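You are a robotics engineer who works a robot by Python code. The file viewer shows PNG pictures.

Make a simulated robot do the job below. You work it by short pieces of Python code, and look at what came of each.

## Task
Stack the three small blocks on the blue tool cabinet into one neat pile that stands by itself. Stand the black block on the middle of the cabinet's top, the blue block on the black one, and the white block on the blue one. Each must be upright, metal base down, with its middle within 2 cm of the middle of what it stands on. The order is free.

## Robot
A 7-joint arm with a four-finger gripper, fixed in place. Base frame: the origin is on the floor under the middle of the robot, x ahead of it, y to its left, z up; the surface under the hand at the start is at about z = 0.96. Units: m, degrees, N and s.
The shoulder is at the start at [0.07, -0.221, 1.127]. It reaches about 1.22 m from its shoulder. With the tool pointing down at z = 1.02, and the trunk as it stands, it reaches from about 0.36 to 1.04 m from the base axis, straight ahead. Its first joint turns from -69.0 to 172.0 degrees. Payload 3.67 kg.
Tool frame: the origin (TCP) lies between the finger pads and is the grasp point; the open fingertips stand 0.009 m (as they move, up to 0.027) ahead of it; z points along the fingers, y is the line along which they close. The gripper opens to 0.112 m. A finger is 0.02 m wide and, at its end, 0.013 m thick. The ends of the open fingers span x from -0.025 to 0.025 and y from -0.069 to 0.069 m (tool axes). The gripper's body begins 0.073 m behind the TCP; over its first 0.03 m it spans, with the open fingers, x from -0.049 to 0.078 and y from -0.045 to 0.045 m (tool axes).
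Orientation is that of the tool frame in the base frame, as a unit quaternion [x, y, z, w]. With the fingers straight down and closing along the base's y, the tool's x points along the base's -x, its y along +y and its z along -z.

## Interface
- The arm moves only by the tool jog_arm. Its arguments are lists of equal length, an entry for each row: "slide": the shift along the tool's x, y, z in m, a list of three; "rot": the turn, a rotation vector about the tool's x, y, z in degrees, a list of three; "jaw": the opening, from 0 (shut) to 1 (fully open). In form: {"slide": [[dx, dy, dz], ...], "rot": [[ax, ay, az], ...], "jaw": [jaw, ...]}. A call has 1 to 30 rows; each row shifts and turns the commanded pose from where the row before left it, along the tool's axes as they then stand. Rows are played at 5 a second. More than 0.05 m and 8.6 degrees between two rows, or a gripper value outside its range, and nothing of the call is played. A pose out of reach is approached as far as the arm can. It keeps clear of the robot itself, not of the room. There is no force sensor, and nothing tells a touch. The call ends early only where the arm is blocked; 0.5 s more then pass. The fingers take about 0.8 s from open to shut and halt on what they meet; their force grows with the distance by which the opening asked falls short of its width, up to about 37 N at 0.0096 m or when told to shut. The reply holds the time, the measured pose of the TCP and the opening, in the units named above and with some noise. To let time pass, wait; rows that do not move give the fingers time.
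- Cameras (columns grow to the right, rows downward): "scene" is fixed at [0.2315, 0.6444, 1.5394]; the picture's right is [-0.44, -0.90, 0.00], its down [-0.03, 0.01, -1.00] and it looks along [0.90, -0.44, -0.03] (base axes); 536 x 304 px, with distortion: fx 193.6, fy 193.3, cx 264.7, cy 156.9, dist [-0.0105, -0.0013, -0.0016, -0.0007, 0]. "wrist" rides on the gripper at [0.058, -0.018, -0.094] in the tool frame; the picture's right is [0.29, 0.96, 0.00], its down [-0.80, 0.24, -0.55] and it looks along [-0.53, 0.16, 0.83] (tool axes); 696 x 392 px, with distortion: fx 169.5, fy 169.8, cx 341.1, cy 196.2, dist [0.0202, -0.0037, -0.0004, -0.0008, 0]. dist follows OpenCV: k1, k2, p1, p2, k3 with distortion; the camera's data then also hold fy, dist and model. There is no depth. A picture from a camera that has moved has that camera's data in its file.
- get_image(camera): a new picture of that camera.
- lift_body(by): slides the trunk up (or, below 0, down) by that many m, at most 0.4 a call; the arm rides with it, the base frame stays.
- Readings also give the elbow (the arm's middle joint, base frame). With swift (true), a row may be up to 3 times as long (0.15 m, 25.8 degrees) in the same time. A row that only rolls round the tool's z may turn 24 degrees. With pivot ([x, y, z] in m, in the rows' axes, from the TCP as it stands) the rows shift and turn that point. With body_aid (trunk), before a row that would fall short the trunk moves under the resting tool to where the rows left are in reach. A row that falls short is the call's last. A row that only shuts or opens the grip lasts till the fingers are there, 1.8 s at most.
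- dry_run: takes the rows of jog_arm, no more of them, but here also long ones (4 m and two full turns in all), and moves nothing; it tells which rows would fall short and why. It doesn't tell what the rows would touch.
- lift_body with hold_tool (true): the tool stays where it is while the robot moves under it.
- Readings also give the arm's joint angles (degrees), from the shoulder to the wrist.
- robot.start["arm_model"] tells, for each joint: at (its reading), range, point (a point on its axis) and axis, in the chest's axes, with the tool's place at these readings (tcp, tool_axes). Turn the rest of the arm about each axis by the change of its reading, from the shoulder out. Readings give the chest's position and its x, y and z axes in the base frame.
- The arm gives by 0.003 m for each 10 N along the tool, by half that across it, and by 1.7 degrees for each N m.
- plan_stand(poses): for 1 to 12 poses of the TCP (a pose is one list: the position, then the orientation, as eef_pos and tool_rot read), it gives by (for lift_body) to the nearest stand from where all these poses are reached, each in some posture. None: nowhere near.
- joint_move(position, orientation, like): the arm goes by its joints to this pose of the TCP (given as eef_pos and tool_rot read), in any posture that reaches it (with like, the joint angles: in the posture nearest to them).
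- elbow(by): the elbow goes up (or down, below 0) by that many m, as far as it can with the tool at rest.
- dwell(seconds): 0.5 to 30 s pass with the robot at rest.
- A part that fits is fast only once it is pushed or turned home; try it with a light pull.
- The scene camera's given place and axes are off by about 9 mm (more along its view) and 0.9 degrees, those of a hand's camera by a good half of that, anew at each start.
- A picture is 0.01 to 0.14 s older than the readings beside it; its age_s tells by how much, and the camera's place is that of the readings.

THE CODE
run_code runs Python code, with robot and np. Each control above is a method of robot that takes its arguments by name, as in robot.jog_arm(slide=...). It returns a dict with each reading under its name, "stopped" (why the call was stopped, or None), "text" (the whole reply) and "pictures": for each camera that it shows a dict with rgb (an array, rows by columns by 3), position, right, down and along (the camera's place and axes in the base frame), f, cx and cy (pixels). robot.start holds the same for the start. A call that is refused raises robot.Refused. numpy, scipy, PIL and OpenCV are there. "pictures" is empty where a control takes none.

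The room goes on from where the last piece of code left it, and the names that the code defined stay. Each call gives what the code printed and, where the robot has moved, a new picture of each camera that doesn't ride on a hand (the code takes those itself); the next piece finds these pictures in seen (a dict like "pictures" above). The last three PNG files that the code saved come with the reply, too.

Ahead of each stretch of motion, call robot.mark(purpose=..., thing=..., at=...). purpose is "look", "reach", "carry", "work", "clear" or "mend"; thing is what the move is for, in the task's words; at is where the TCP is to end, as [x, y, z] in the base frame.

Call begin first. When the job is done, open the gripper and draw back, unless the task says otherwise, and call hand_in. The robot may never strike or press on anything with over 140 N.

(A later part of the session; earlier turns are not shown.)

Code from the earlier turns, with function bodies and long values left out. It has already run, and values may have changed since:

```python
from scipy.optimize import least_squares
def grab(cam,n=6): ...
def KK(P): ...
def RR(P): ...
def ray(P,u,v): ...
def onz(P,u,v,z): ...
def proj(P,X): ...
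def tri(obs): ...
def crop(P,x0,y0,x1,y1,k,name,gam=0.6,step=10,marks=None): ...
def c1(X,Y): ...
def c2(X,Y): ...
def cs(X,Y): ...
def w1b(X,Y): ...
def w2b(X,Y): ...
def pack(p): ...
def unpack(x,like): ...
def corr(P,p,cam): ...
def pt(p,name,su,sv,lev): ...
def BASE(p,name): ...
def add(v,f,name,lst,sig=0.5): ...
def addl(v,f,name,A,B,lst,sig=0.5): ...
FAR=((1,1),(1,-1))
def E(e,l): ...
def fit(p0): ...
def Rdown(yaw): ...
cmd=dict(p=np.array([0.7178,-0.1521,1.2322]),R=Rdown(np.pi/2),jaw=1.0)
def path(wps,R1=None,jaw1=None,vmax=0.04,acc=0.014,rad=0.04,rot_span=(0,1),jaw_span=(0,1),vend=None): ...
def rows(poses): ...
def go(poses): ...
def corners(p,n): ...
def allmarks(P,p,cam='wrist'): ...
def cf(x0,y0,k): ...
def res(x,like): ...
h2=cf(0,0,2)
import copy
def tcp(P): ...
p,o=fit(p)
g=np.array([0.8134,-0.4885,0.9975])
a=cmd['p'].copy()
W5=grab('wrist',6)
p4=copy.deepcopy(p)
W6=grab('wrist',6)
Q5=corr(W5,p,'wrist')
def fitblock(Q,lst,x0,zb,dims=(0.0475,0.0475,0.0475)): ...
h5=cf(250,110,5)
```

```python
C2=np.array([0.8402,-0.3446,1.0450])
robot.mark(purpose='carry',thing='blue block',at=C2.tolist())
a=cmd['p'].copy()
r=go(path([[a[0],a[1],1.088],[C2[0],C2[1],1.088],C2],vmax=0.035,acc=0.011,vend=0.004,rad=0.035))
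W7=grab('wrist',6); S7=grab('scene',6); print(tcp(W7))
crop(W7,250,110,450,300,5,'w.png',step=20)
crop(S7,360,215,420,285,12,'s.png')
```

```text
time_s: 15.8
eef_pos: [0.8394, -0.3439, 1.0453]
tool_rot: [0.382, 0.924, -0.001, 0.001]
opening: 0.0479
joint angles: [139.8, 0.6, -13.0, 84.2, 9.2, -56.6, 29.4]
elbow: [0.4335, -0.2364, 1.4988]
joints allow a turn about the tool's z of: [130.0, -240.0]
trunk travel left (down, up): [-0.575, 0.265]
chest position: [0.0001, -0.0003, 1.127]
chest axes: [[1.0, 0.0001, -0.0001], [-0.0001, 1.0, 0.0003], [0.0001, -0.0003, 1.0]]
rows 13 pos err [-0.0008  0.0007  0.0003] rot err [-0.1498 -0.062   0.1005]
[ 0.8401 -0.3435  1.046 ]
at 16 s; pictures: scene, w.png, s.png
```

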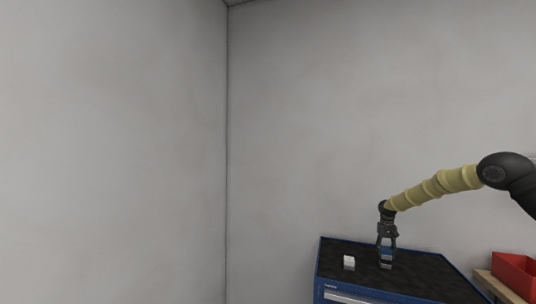

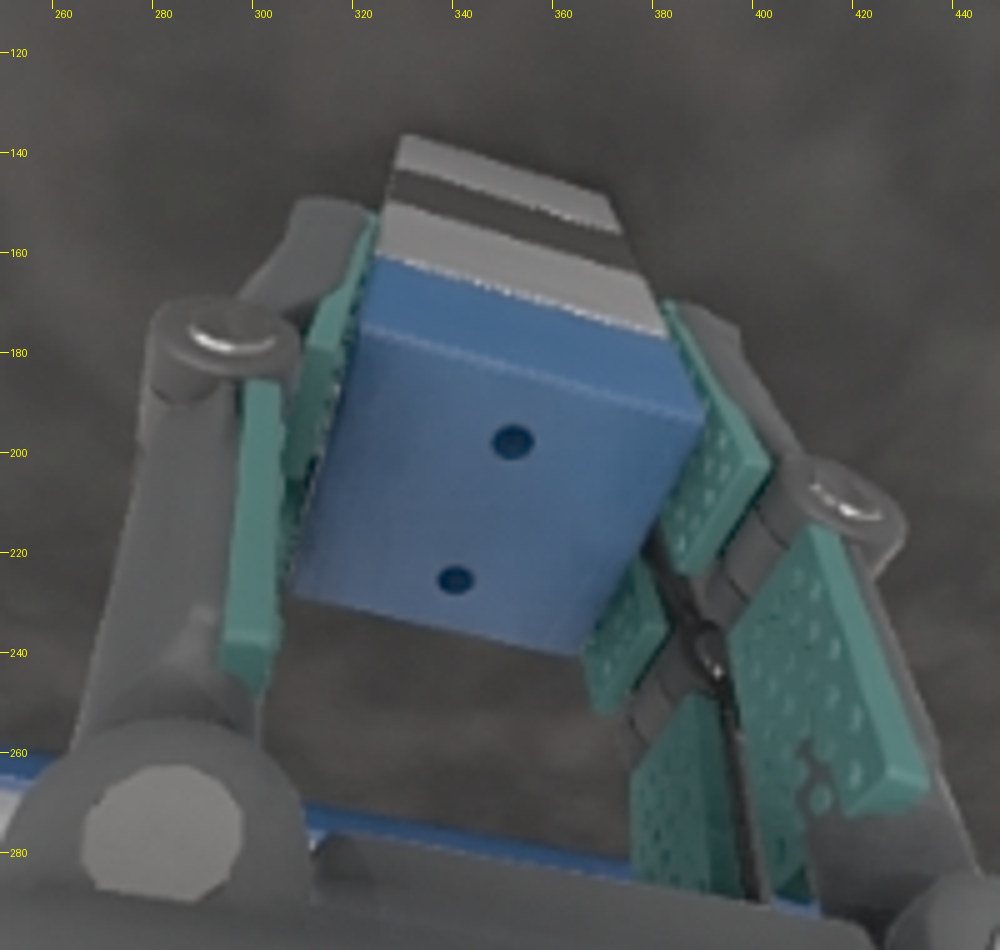

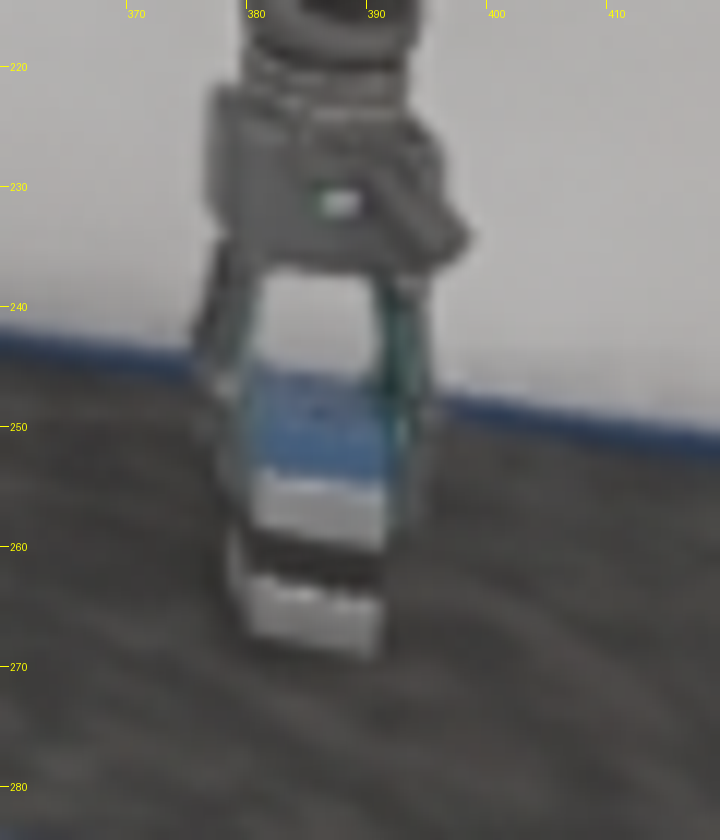

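```python
robot.mark(purpose='clear',thing='blue block',at=cmd['p'].tolist())
r=go([(cmd['p'],cmd['R'],0.8)])
g=np.array([0.9132,-0.1630,0.9975])
robot.mark(purpose='reach',thing='white block',at=g.tolist())
a=cmd['p'].copy()
ps=path([[a[0],a[1],1.125],[g[0],g[1],1.10],g],vmax=0.038,acc=0.012,vend=0.007,rad=0.04)
r=go(ps)
W8=grab('wrist',6); print(tcp(W8))
crop(W8,250,110,450,300,5,'w.png',step=20,marks=allmarks(W8,p))
crop(W8,0,0,696,392,2,'w2.png',step=50)
```

```text
time_s: 16.6
eef_pos: [0.8384, -0.3426, 1.0429]
tool_rot: [0.382, 0.924, 0.0, 0.0]
opening: 0.0894
joint angles: [139.7, 0.6, -12.9, 84.3, 9.3, -56.4, 29.4]
elbow: [0.4342, -0.2344, 1.502]
joints allow a turn about the tool's z of: [130.0, -240.0]
trunk travel left (down, up): [-0.575, 0.265]
chest position: [0.0002, -0.0004, 1.1269]
chest axes: [[1.0, 0.0, -0.0002], [0.0, 1.0, 0.0003], [0.0002, -0.0003, 1.0]]
rows 1 pos err [-0.0018  0.002  -0.0021] rot err [0.     0.     0.1005]
time_s: 19.8
eef_pos: [0.9108, -0.1615, 0.9969]
tool_rot: [0.382, 0.924, -0.001, 0.0]
opening: 0.0894
joint angles: [130.8, -9.9, -7.1, 72.7, 13.6, -59.2, 40.6]
elbow: [0.481, -0.1361, 1.435]
joints allow a turn about the tool's z of: [70.0, -250.0]
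trunk travel left (down, up): [-0.575, 0.265]
chest position: [0.0003, -0.0002, 1.1269]
chest axes: [[1.0, 0.0, -0.0003], [0.0, 1.0, 0.0001], [0.0003, -0.0001, 1.0]]
rows 14 pos err [-0.0024  0.0015 -0.0006] rot err [-0.1059  0.0439  0.1005]
[ 0.9121 -0.1609  0.9978]
at 20 s; pictures: scene, w.png, w2.png
```

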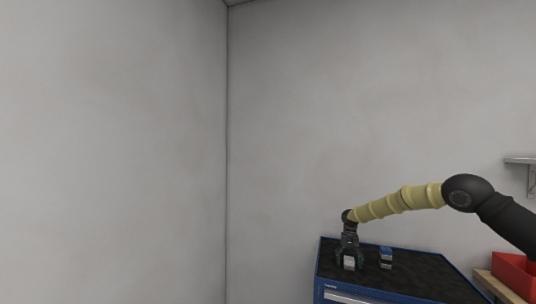

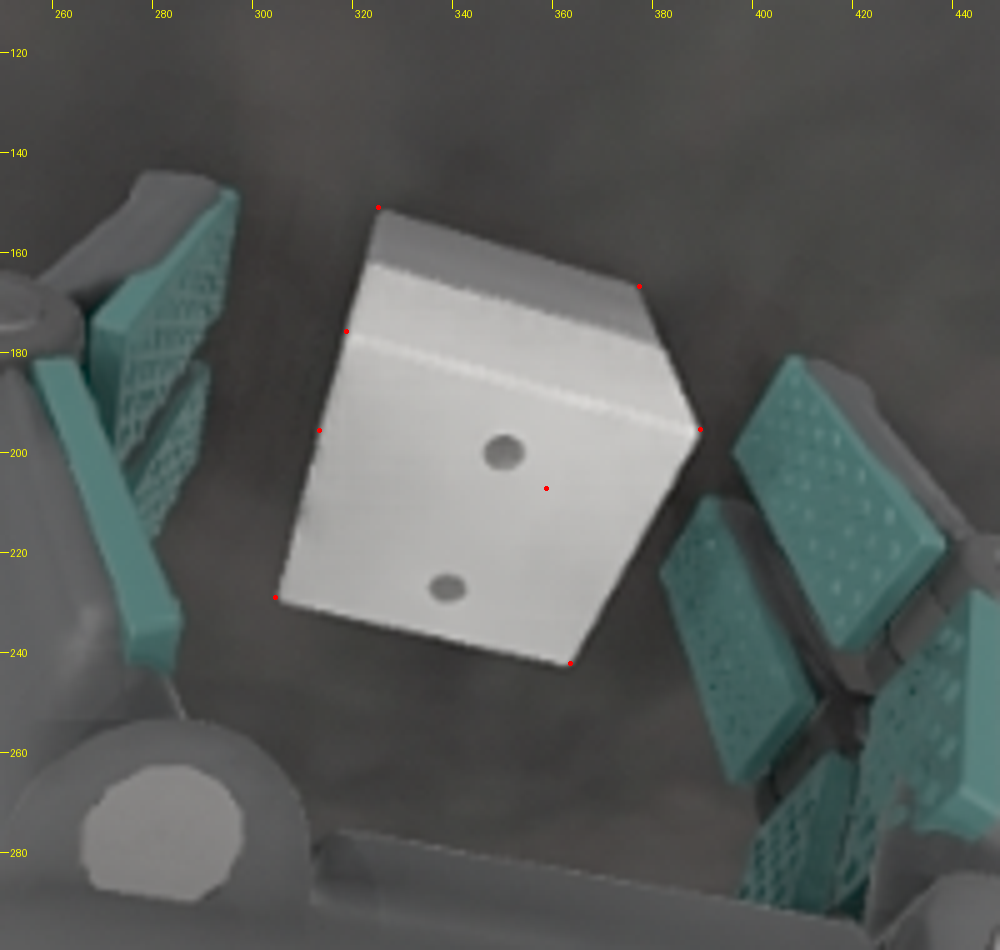

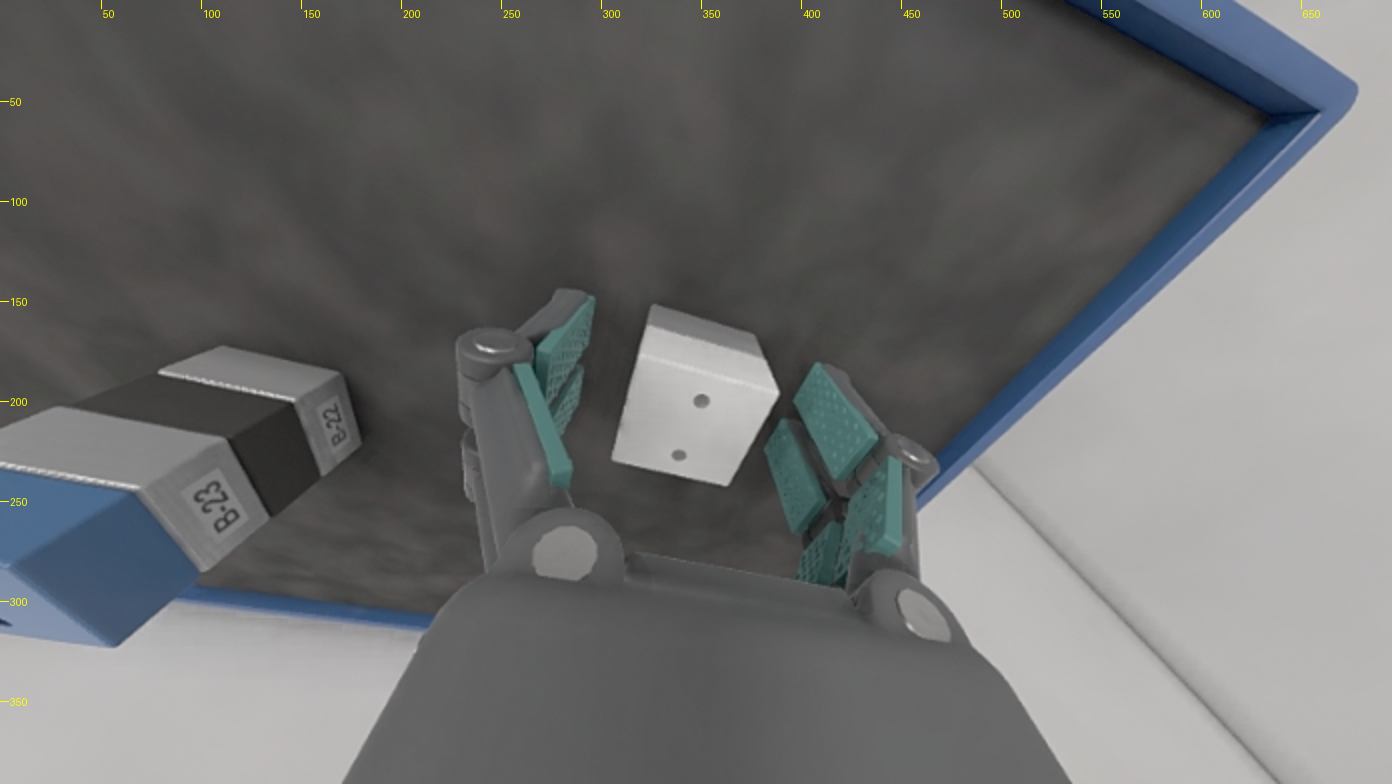

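```python
r=go([(cmd['p'],cmd['R'],0.28)])
W9=grab('wrist',6); print(tcp(W9))
crop(W9,250,110,450,300,5,'w.png',step=20)
Q8=corr(W8,p,'wrist')
b2=fitblock(Q8,[(-1,1,0,h2(222,346)),(1,1,0,h2(343,374)),(1,-1,0,h2(363,442))],[.84,-.345,.785],0.9596)
b3=fitblock(Q8,[(-1,1,0,h2(57,406)),(1,1,0,h2(228,438)),(1,-1,0,h2(270,517)),(1,1,1,h2(10,566)),(1,-1,1,h2(116,647))],[.84,-.345,.785],0.9596+.0475)
```

```text
time_s: 20.6
eef_pos: [0.9109, -0.1621, 0.9979]
tool_rot: [0.382, 0.924, -0.001, 0.0]
opening: 0.048
joint angles: [130.9, -9.9, -7.1, 72.8, 13.6, -59.2, 40.6]
elbow: [0.481, -0.1361, 1.435]
joints allow a turn about the tool's z of: [70.0, -250.0]
trunk travel left (down, up): [-0.575, 0.265]
chest position: [0.0002, -0.0002, 1.1269]
chest axes: [[1.0, 0.0, -0.0001], [0.0, 1.0, 0.0002], [0.0001, -0.0002, 1.0]]
rows 1 pos err [-0.0023  0.0009  0.0004] rot err [-0.1059  0.0439  0.1005]
[ 0.9117 -0.1618  0.9976]
[ 0.8402 -0.3453  0.7904  0.0001] rms 0.6125902813161156
[ 0.8391 -0.3443  0.7797  0.0011] rms 0.5499708762211344
at 21 s; pictures: scene, w.png
```

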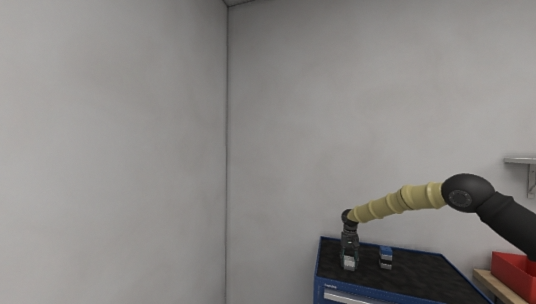

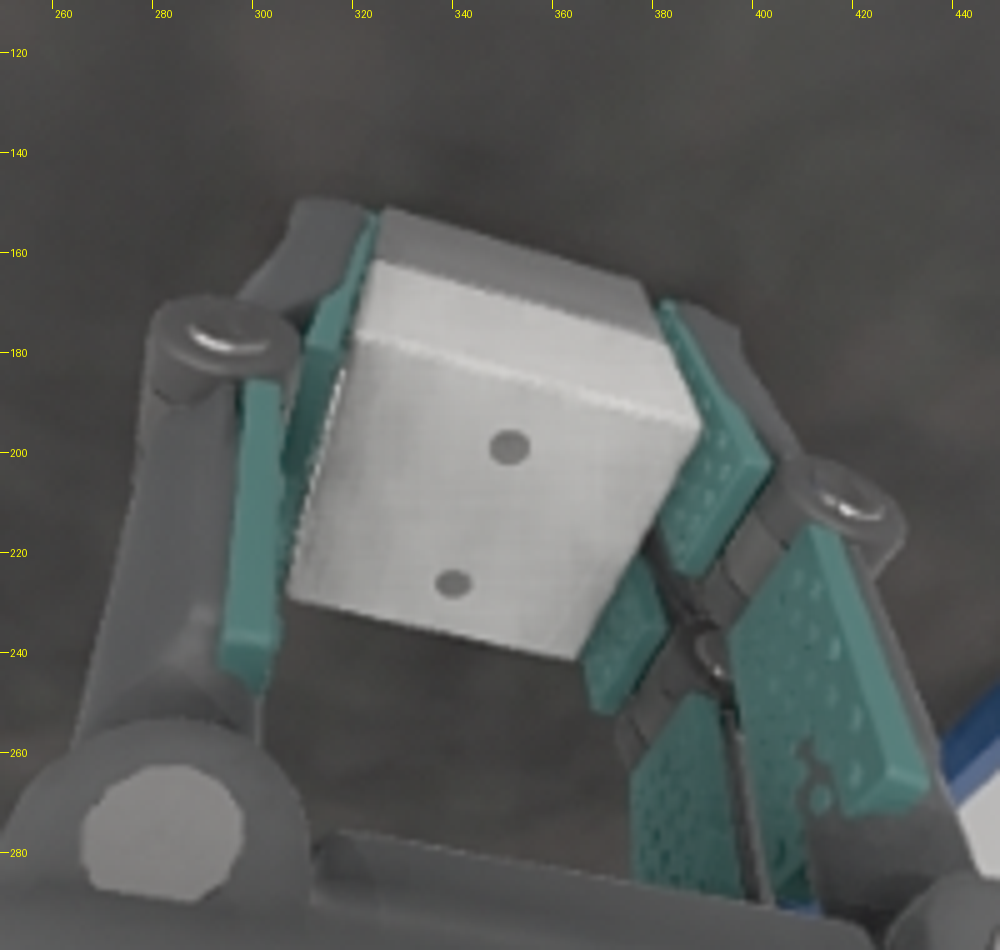

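```python
C3=np.array([0.8407,-0.3449,1.0930])
robot.mark(purpose='carry',thing='white block',at=C3.tolist())
a=cmd['p'].copy()
r=go(path([[a[0],a[1],1.115],[C3[0],C3[1],1.138],C3],vmax=0.036,acc=0.011,vend=0.004,rad=0.04))
W10=grab('wrist',6); S10=grab('scene',6); print(tcp(W10))
crop(W10,250,110,450,300,5,'w.png',step=20)
crop(S10,360,205,420,280,12,'s.png')
```

```text
time_s: 24.0
eef_pos: [0.8417, -0.342, 1.094]
tool_rot: [0.382, 0.924, 0.0, 0.0]
opening: 0.048
joint angles: [142.2, 0.3, -13.3, 82.1, 8.9, -61.2, 29.8]
elbow: [0.4179, -0.2333, 1.5172]
joints allow a turn about the tool's z of: [120.0, -240.0]
trunk travel left (down, up): [-0.575, 0.265]
chest position: [0.0001, -0.0003, 1.1269]
chest axes: [[1.0, -0.0001, 0.0], [0.0001, 1.0, 0.0003], [0.0, -0.0003, 1.0]]
rows 15 pos err [0.001  0.0029 0.001 ] rot err [0.     0.     0.1005]
[ 0.8406 -0.3447  1.094 ]
at 24 s; pictures: scene, w.png, s.png
```

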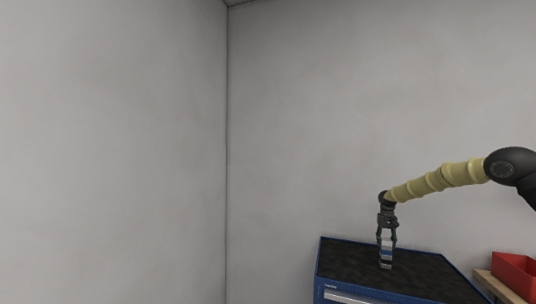

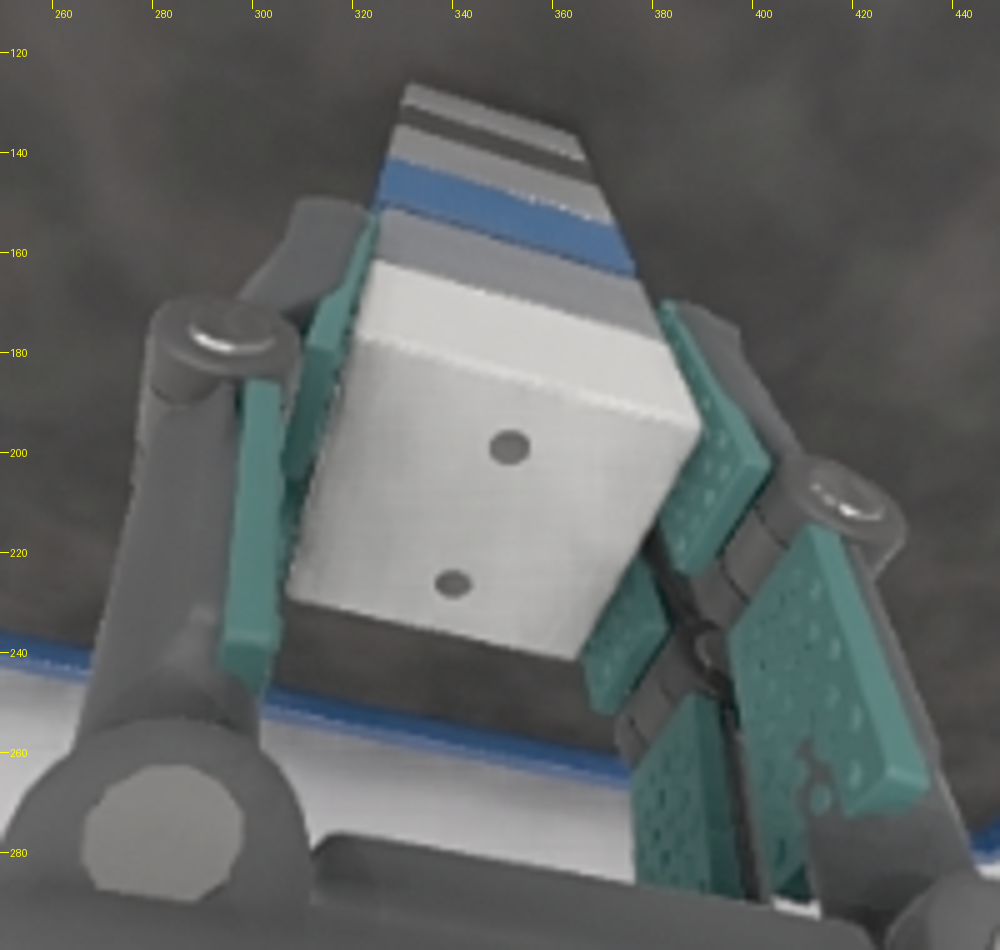

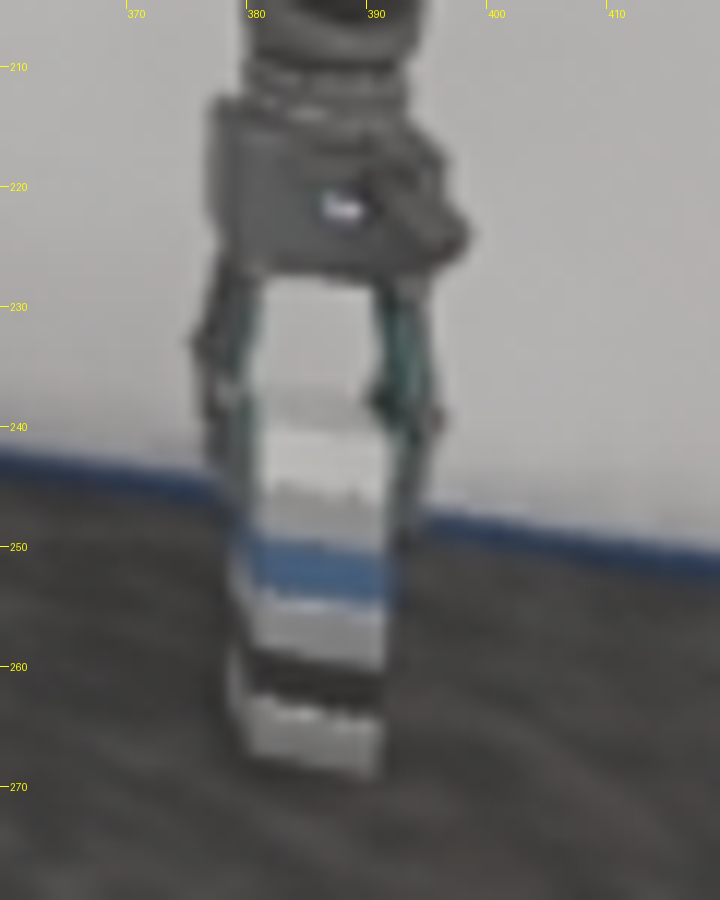

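```python
e=np.array([0.795,-0.300,1.235])
robot.mark(purpose='clear',thing='white block',at=e.tolist())
a=cmd['p'].copy()
r=go([(cmd['p'],cmd['R'],0.8)])
r=go(path([[a[0],a[1],1.18],e],None,1.0,vmax=0.035,acc=0.011,rad=0.035,jaw_span=(0,0.5)))
W11=grab('wrist',6); S11=grab('scene',6)
pf=copy.deepcopy(p)
Q=corr(W11,p,'wrist'); cx,cy,ya=p['cab'][:3]
X=[[cx+u*np.cos(ya)-v*np.sin(ya),cy+u*np.sin(ya)+v*np.cos(ya),0.9596+l*.048] for u in(-.024,.024) for v in(-.024,.024) for l in range(4) if v>0 or l==3]
crop(W11,300,130,420,260,8,'w.png',marks=proj(Q,X))
crop(W11,0,0,696,392,2,'w2.png',step=50,marks=proj(Q,[pt(p,'cab',a_,b_,'ot') for a_ in (1,-1) for b_ in (1,-1)]))
crop(S11,300,170,536,304,6,'s.png',step=20)
```

```text
time_s: 24.7
eef_pos: [0.8403, -0.3442, 1.0935]
tool_rot: [0.382, 0.924, -0.001, -0.001]
opening: 0.0892
joint angles: [142.1, 0.4, -13.3, 82.0, 8.8, -61.2, 29.8]
elbow: [0.417, -0.2332, 1.516]
joints allow a turn about the tool's z of: [120.0, -240.0]
trunk travel left (down, up): [-0.575, 0.265]
chest position: [0.0001, -0.0003, 1.1269]
chest axes: [[1.0, 0.0, -0.0001], [0.0, 1.0, 0.0002], [0.0001, -0.0002, 1.0]]
rows 1 pos err [-0.0004  0.0007  0.0005] rot err [-0.062   0.1498  0.1005]
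time_s: 26.7
eef_pos: [0.7935, -0.299, 1.2352]
tool_rot: [0.382, 0.924, 0.0, 0.0]
opening: 0.112
joint angles: [153.1, -3.3, -12.8, 82.7, 9.0, -71.7, 32.0]
elbow: [0.3368, -0.1993, 1.5761]
joints allow a turn about the tool's z of: [60.0, -250.0]
trunk travel left (down, up): [-0.575, 0.265]
chest position: [0.0002, -0.0003, 1.1269]
chest axes: [[1.0, 0.0, -0.0001], [0.0, 1.0, 0.0002], [0.0001, -0.0002, 1.0]]
rows 8 pos err [-0.0015  0.001   0.0002] rot err [0.     0.     0.1005]
at 27 s; pictures: scene, w.png, w2.png, s.png
```

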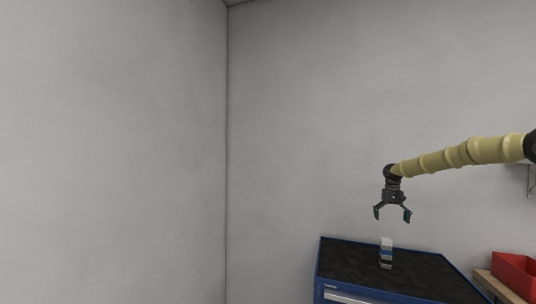

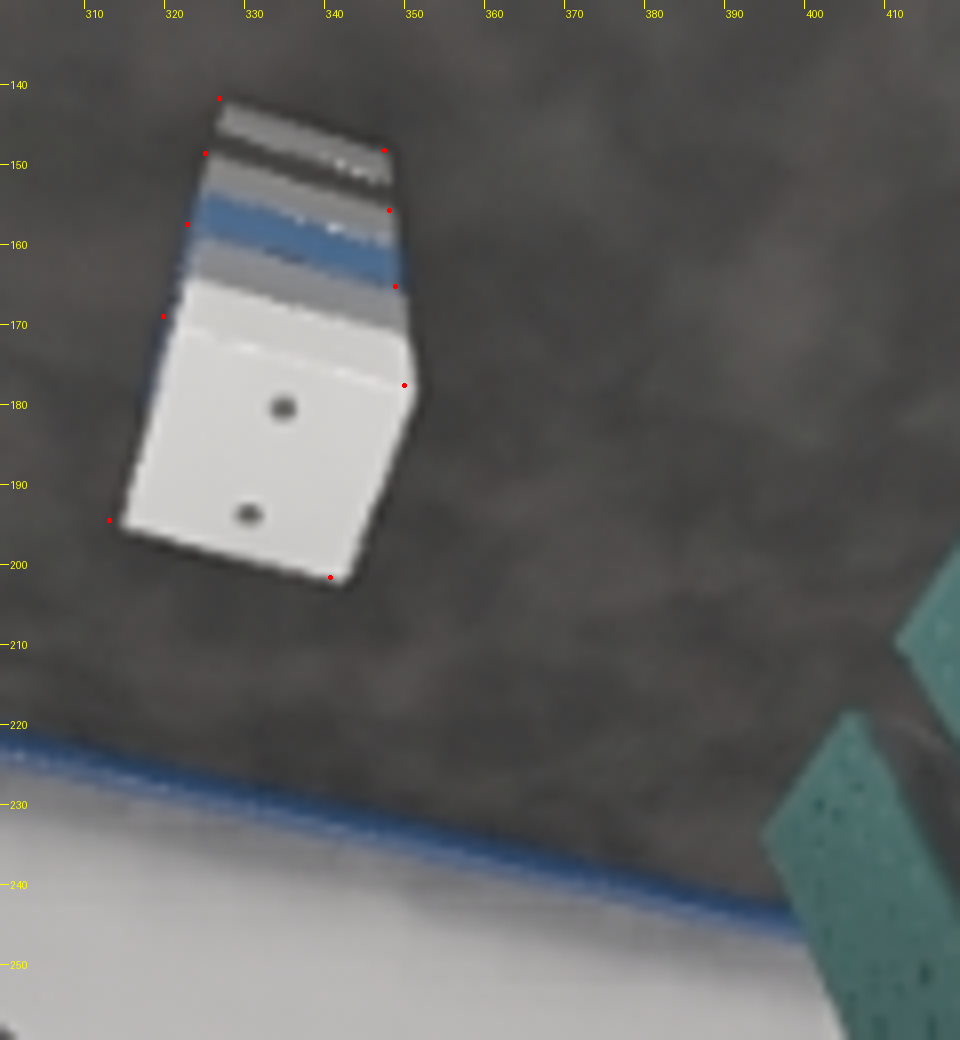

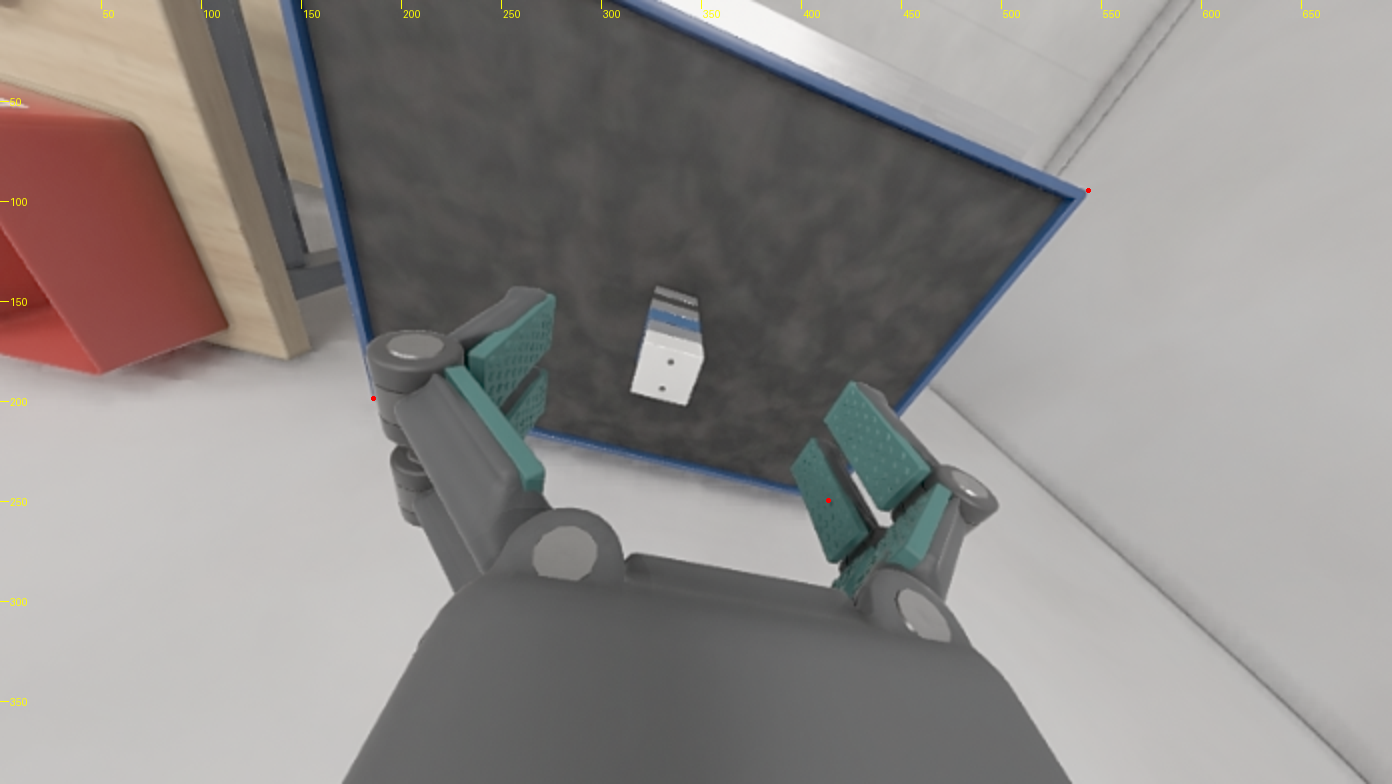

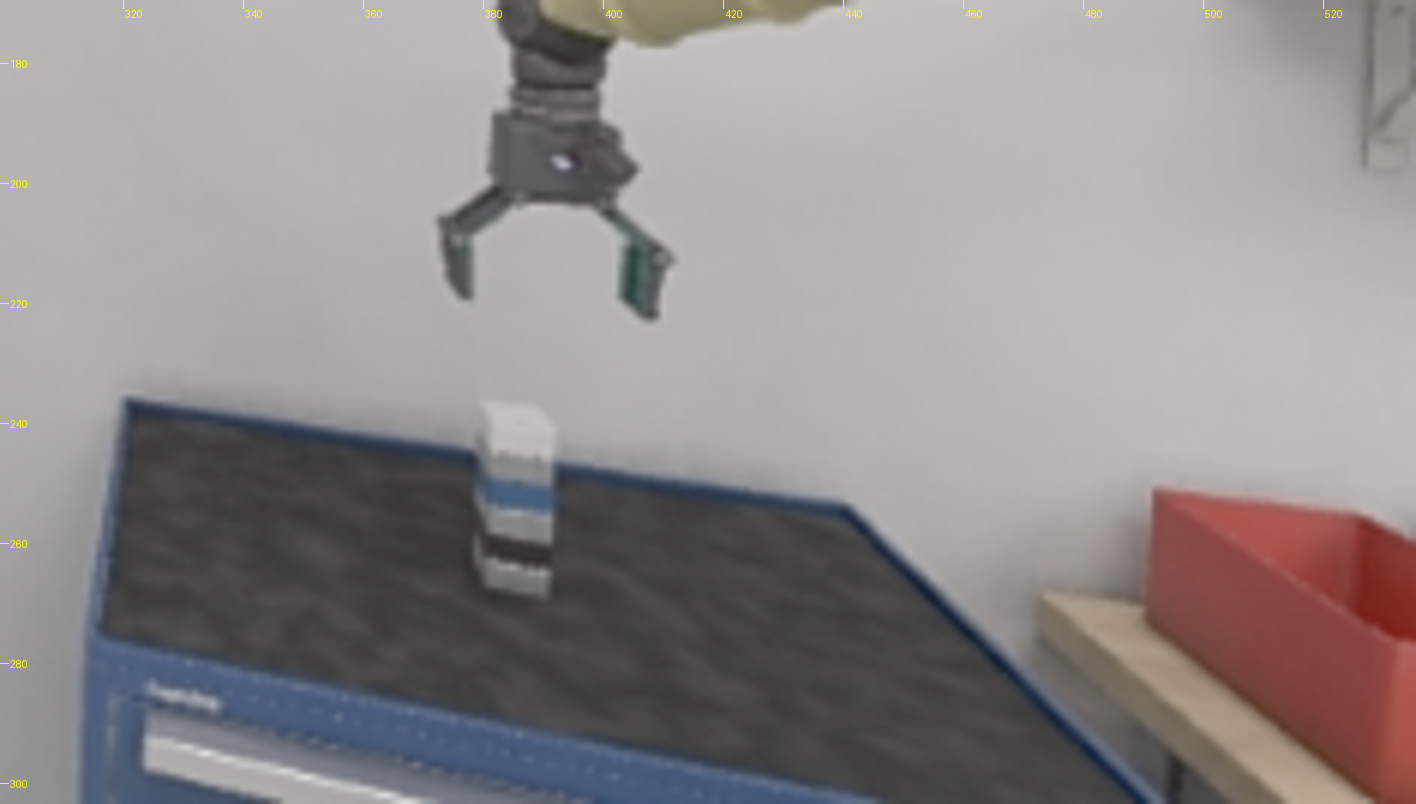

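Request:
hand_in()

```text
Handed in.
```

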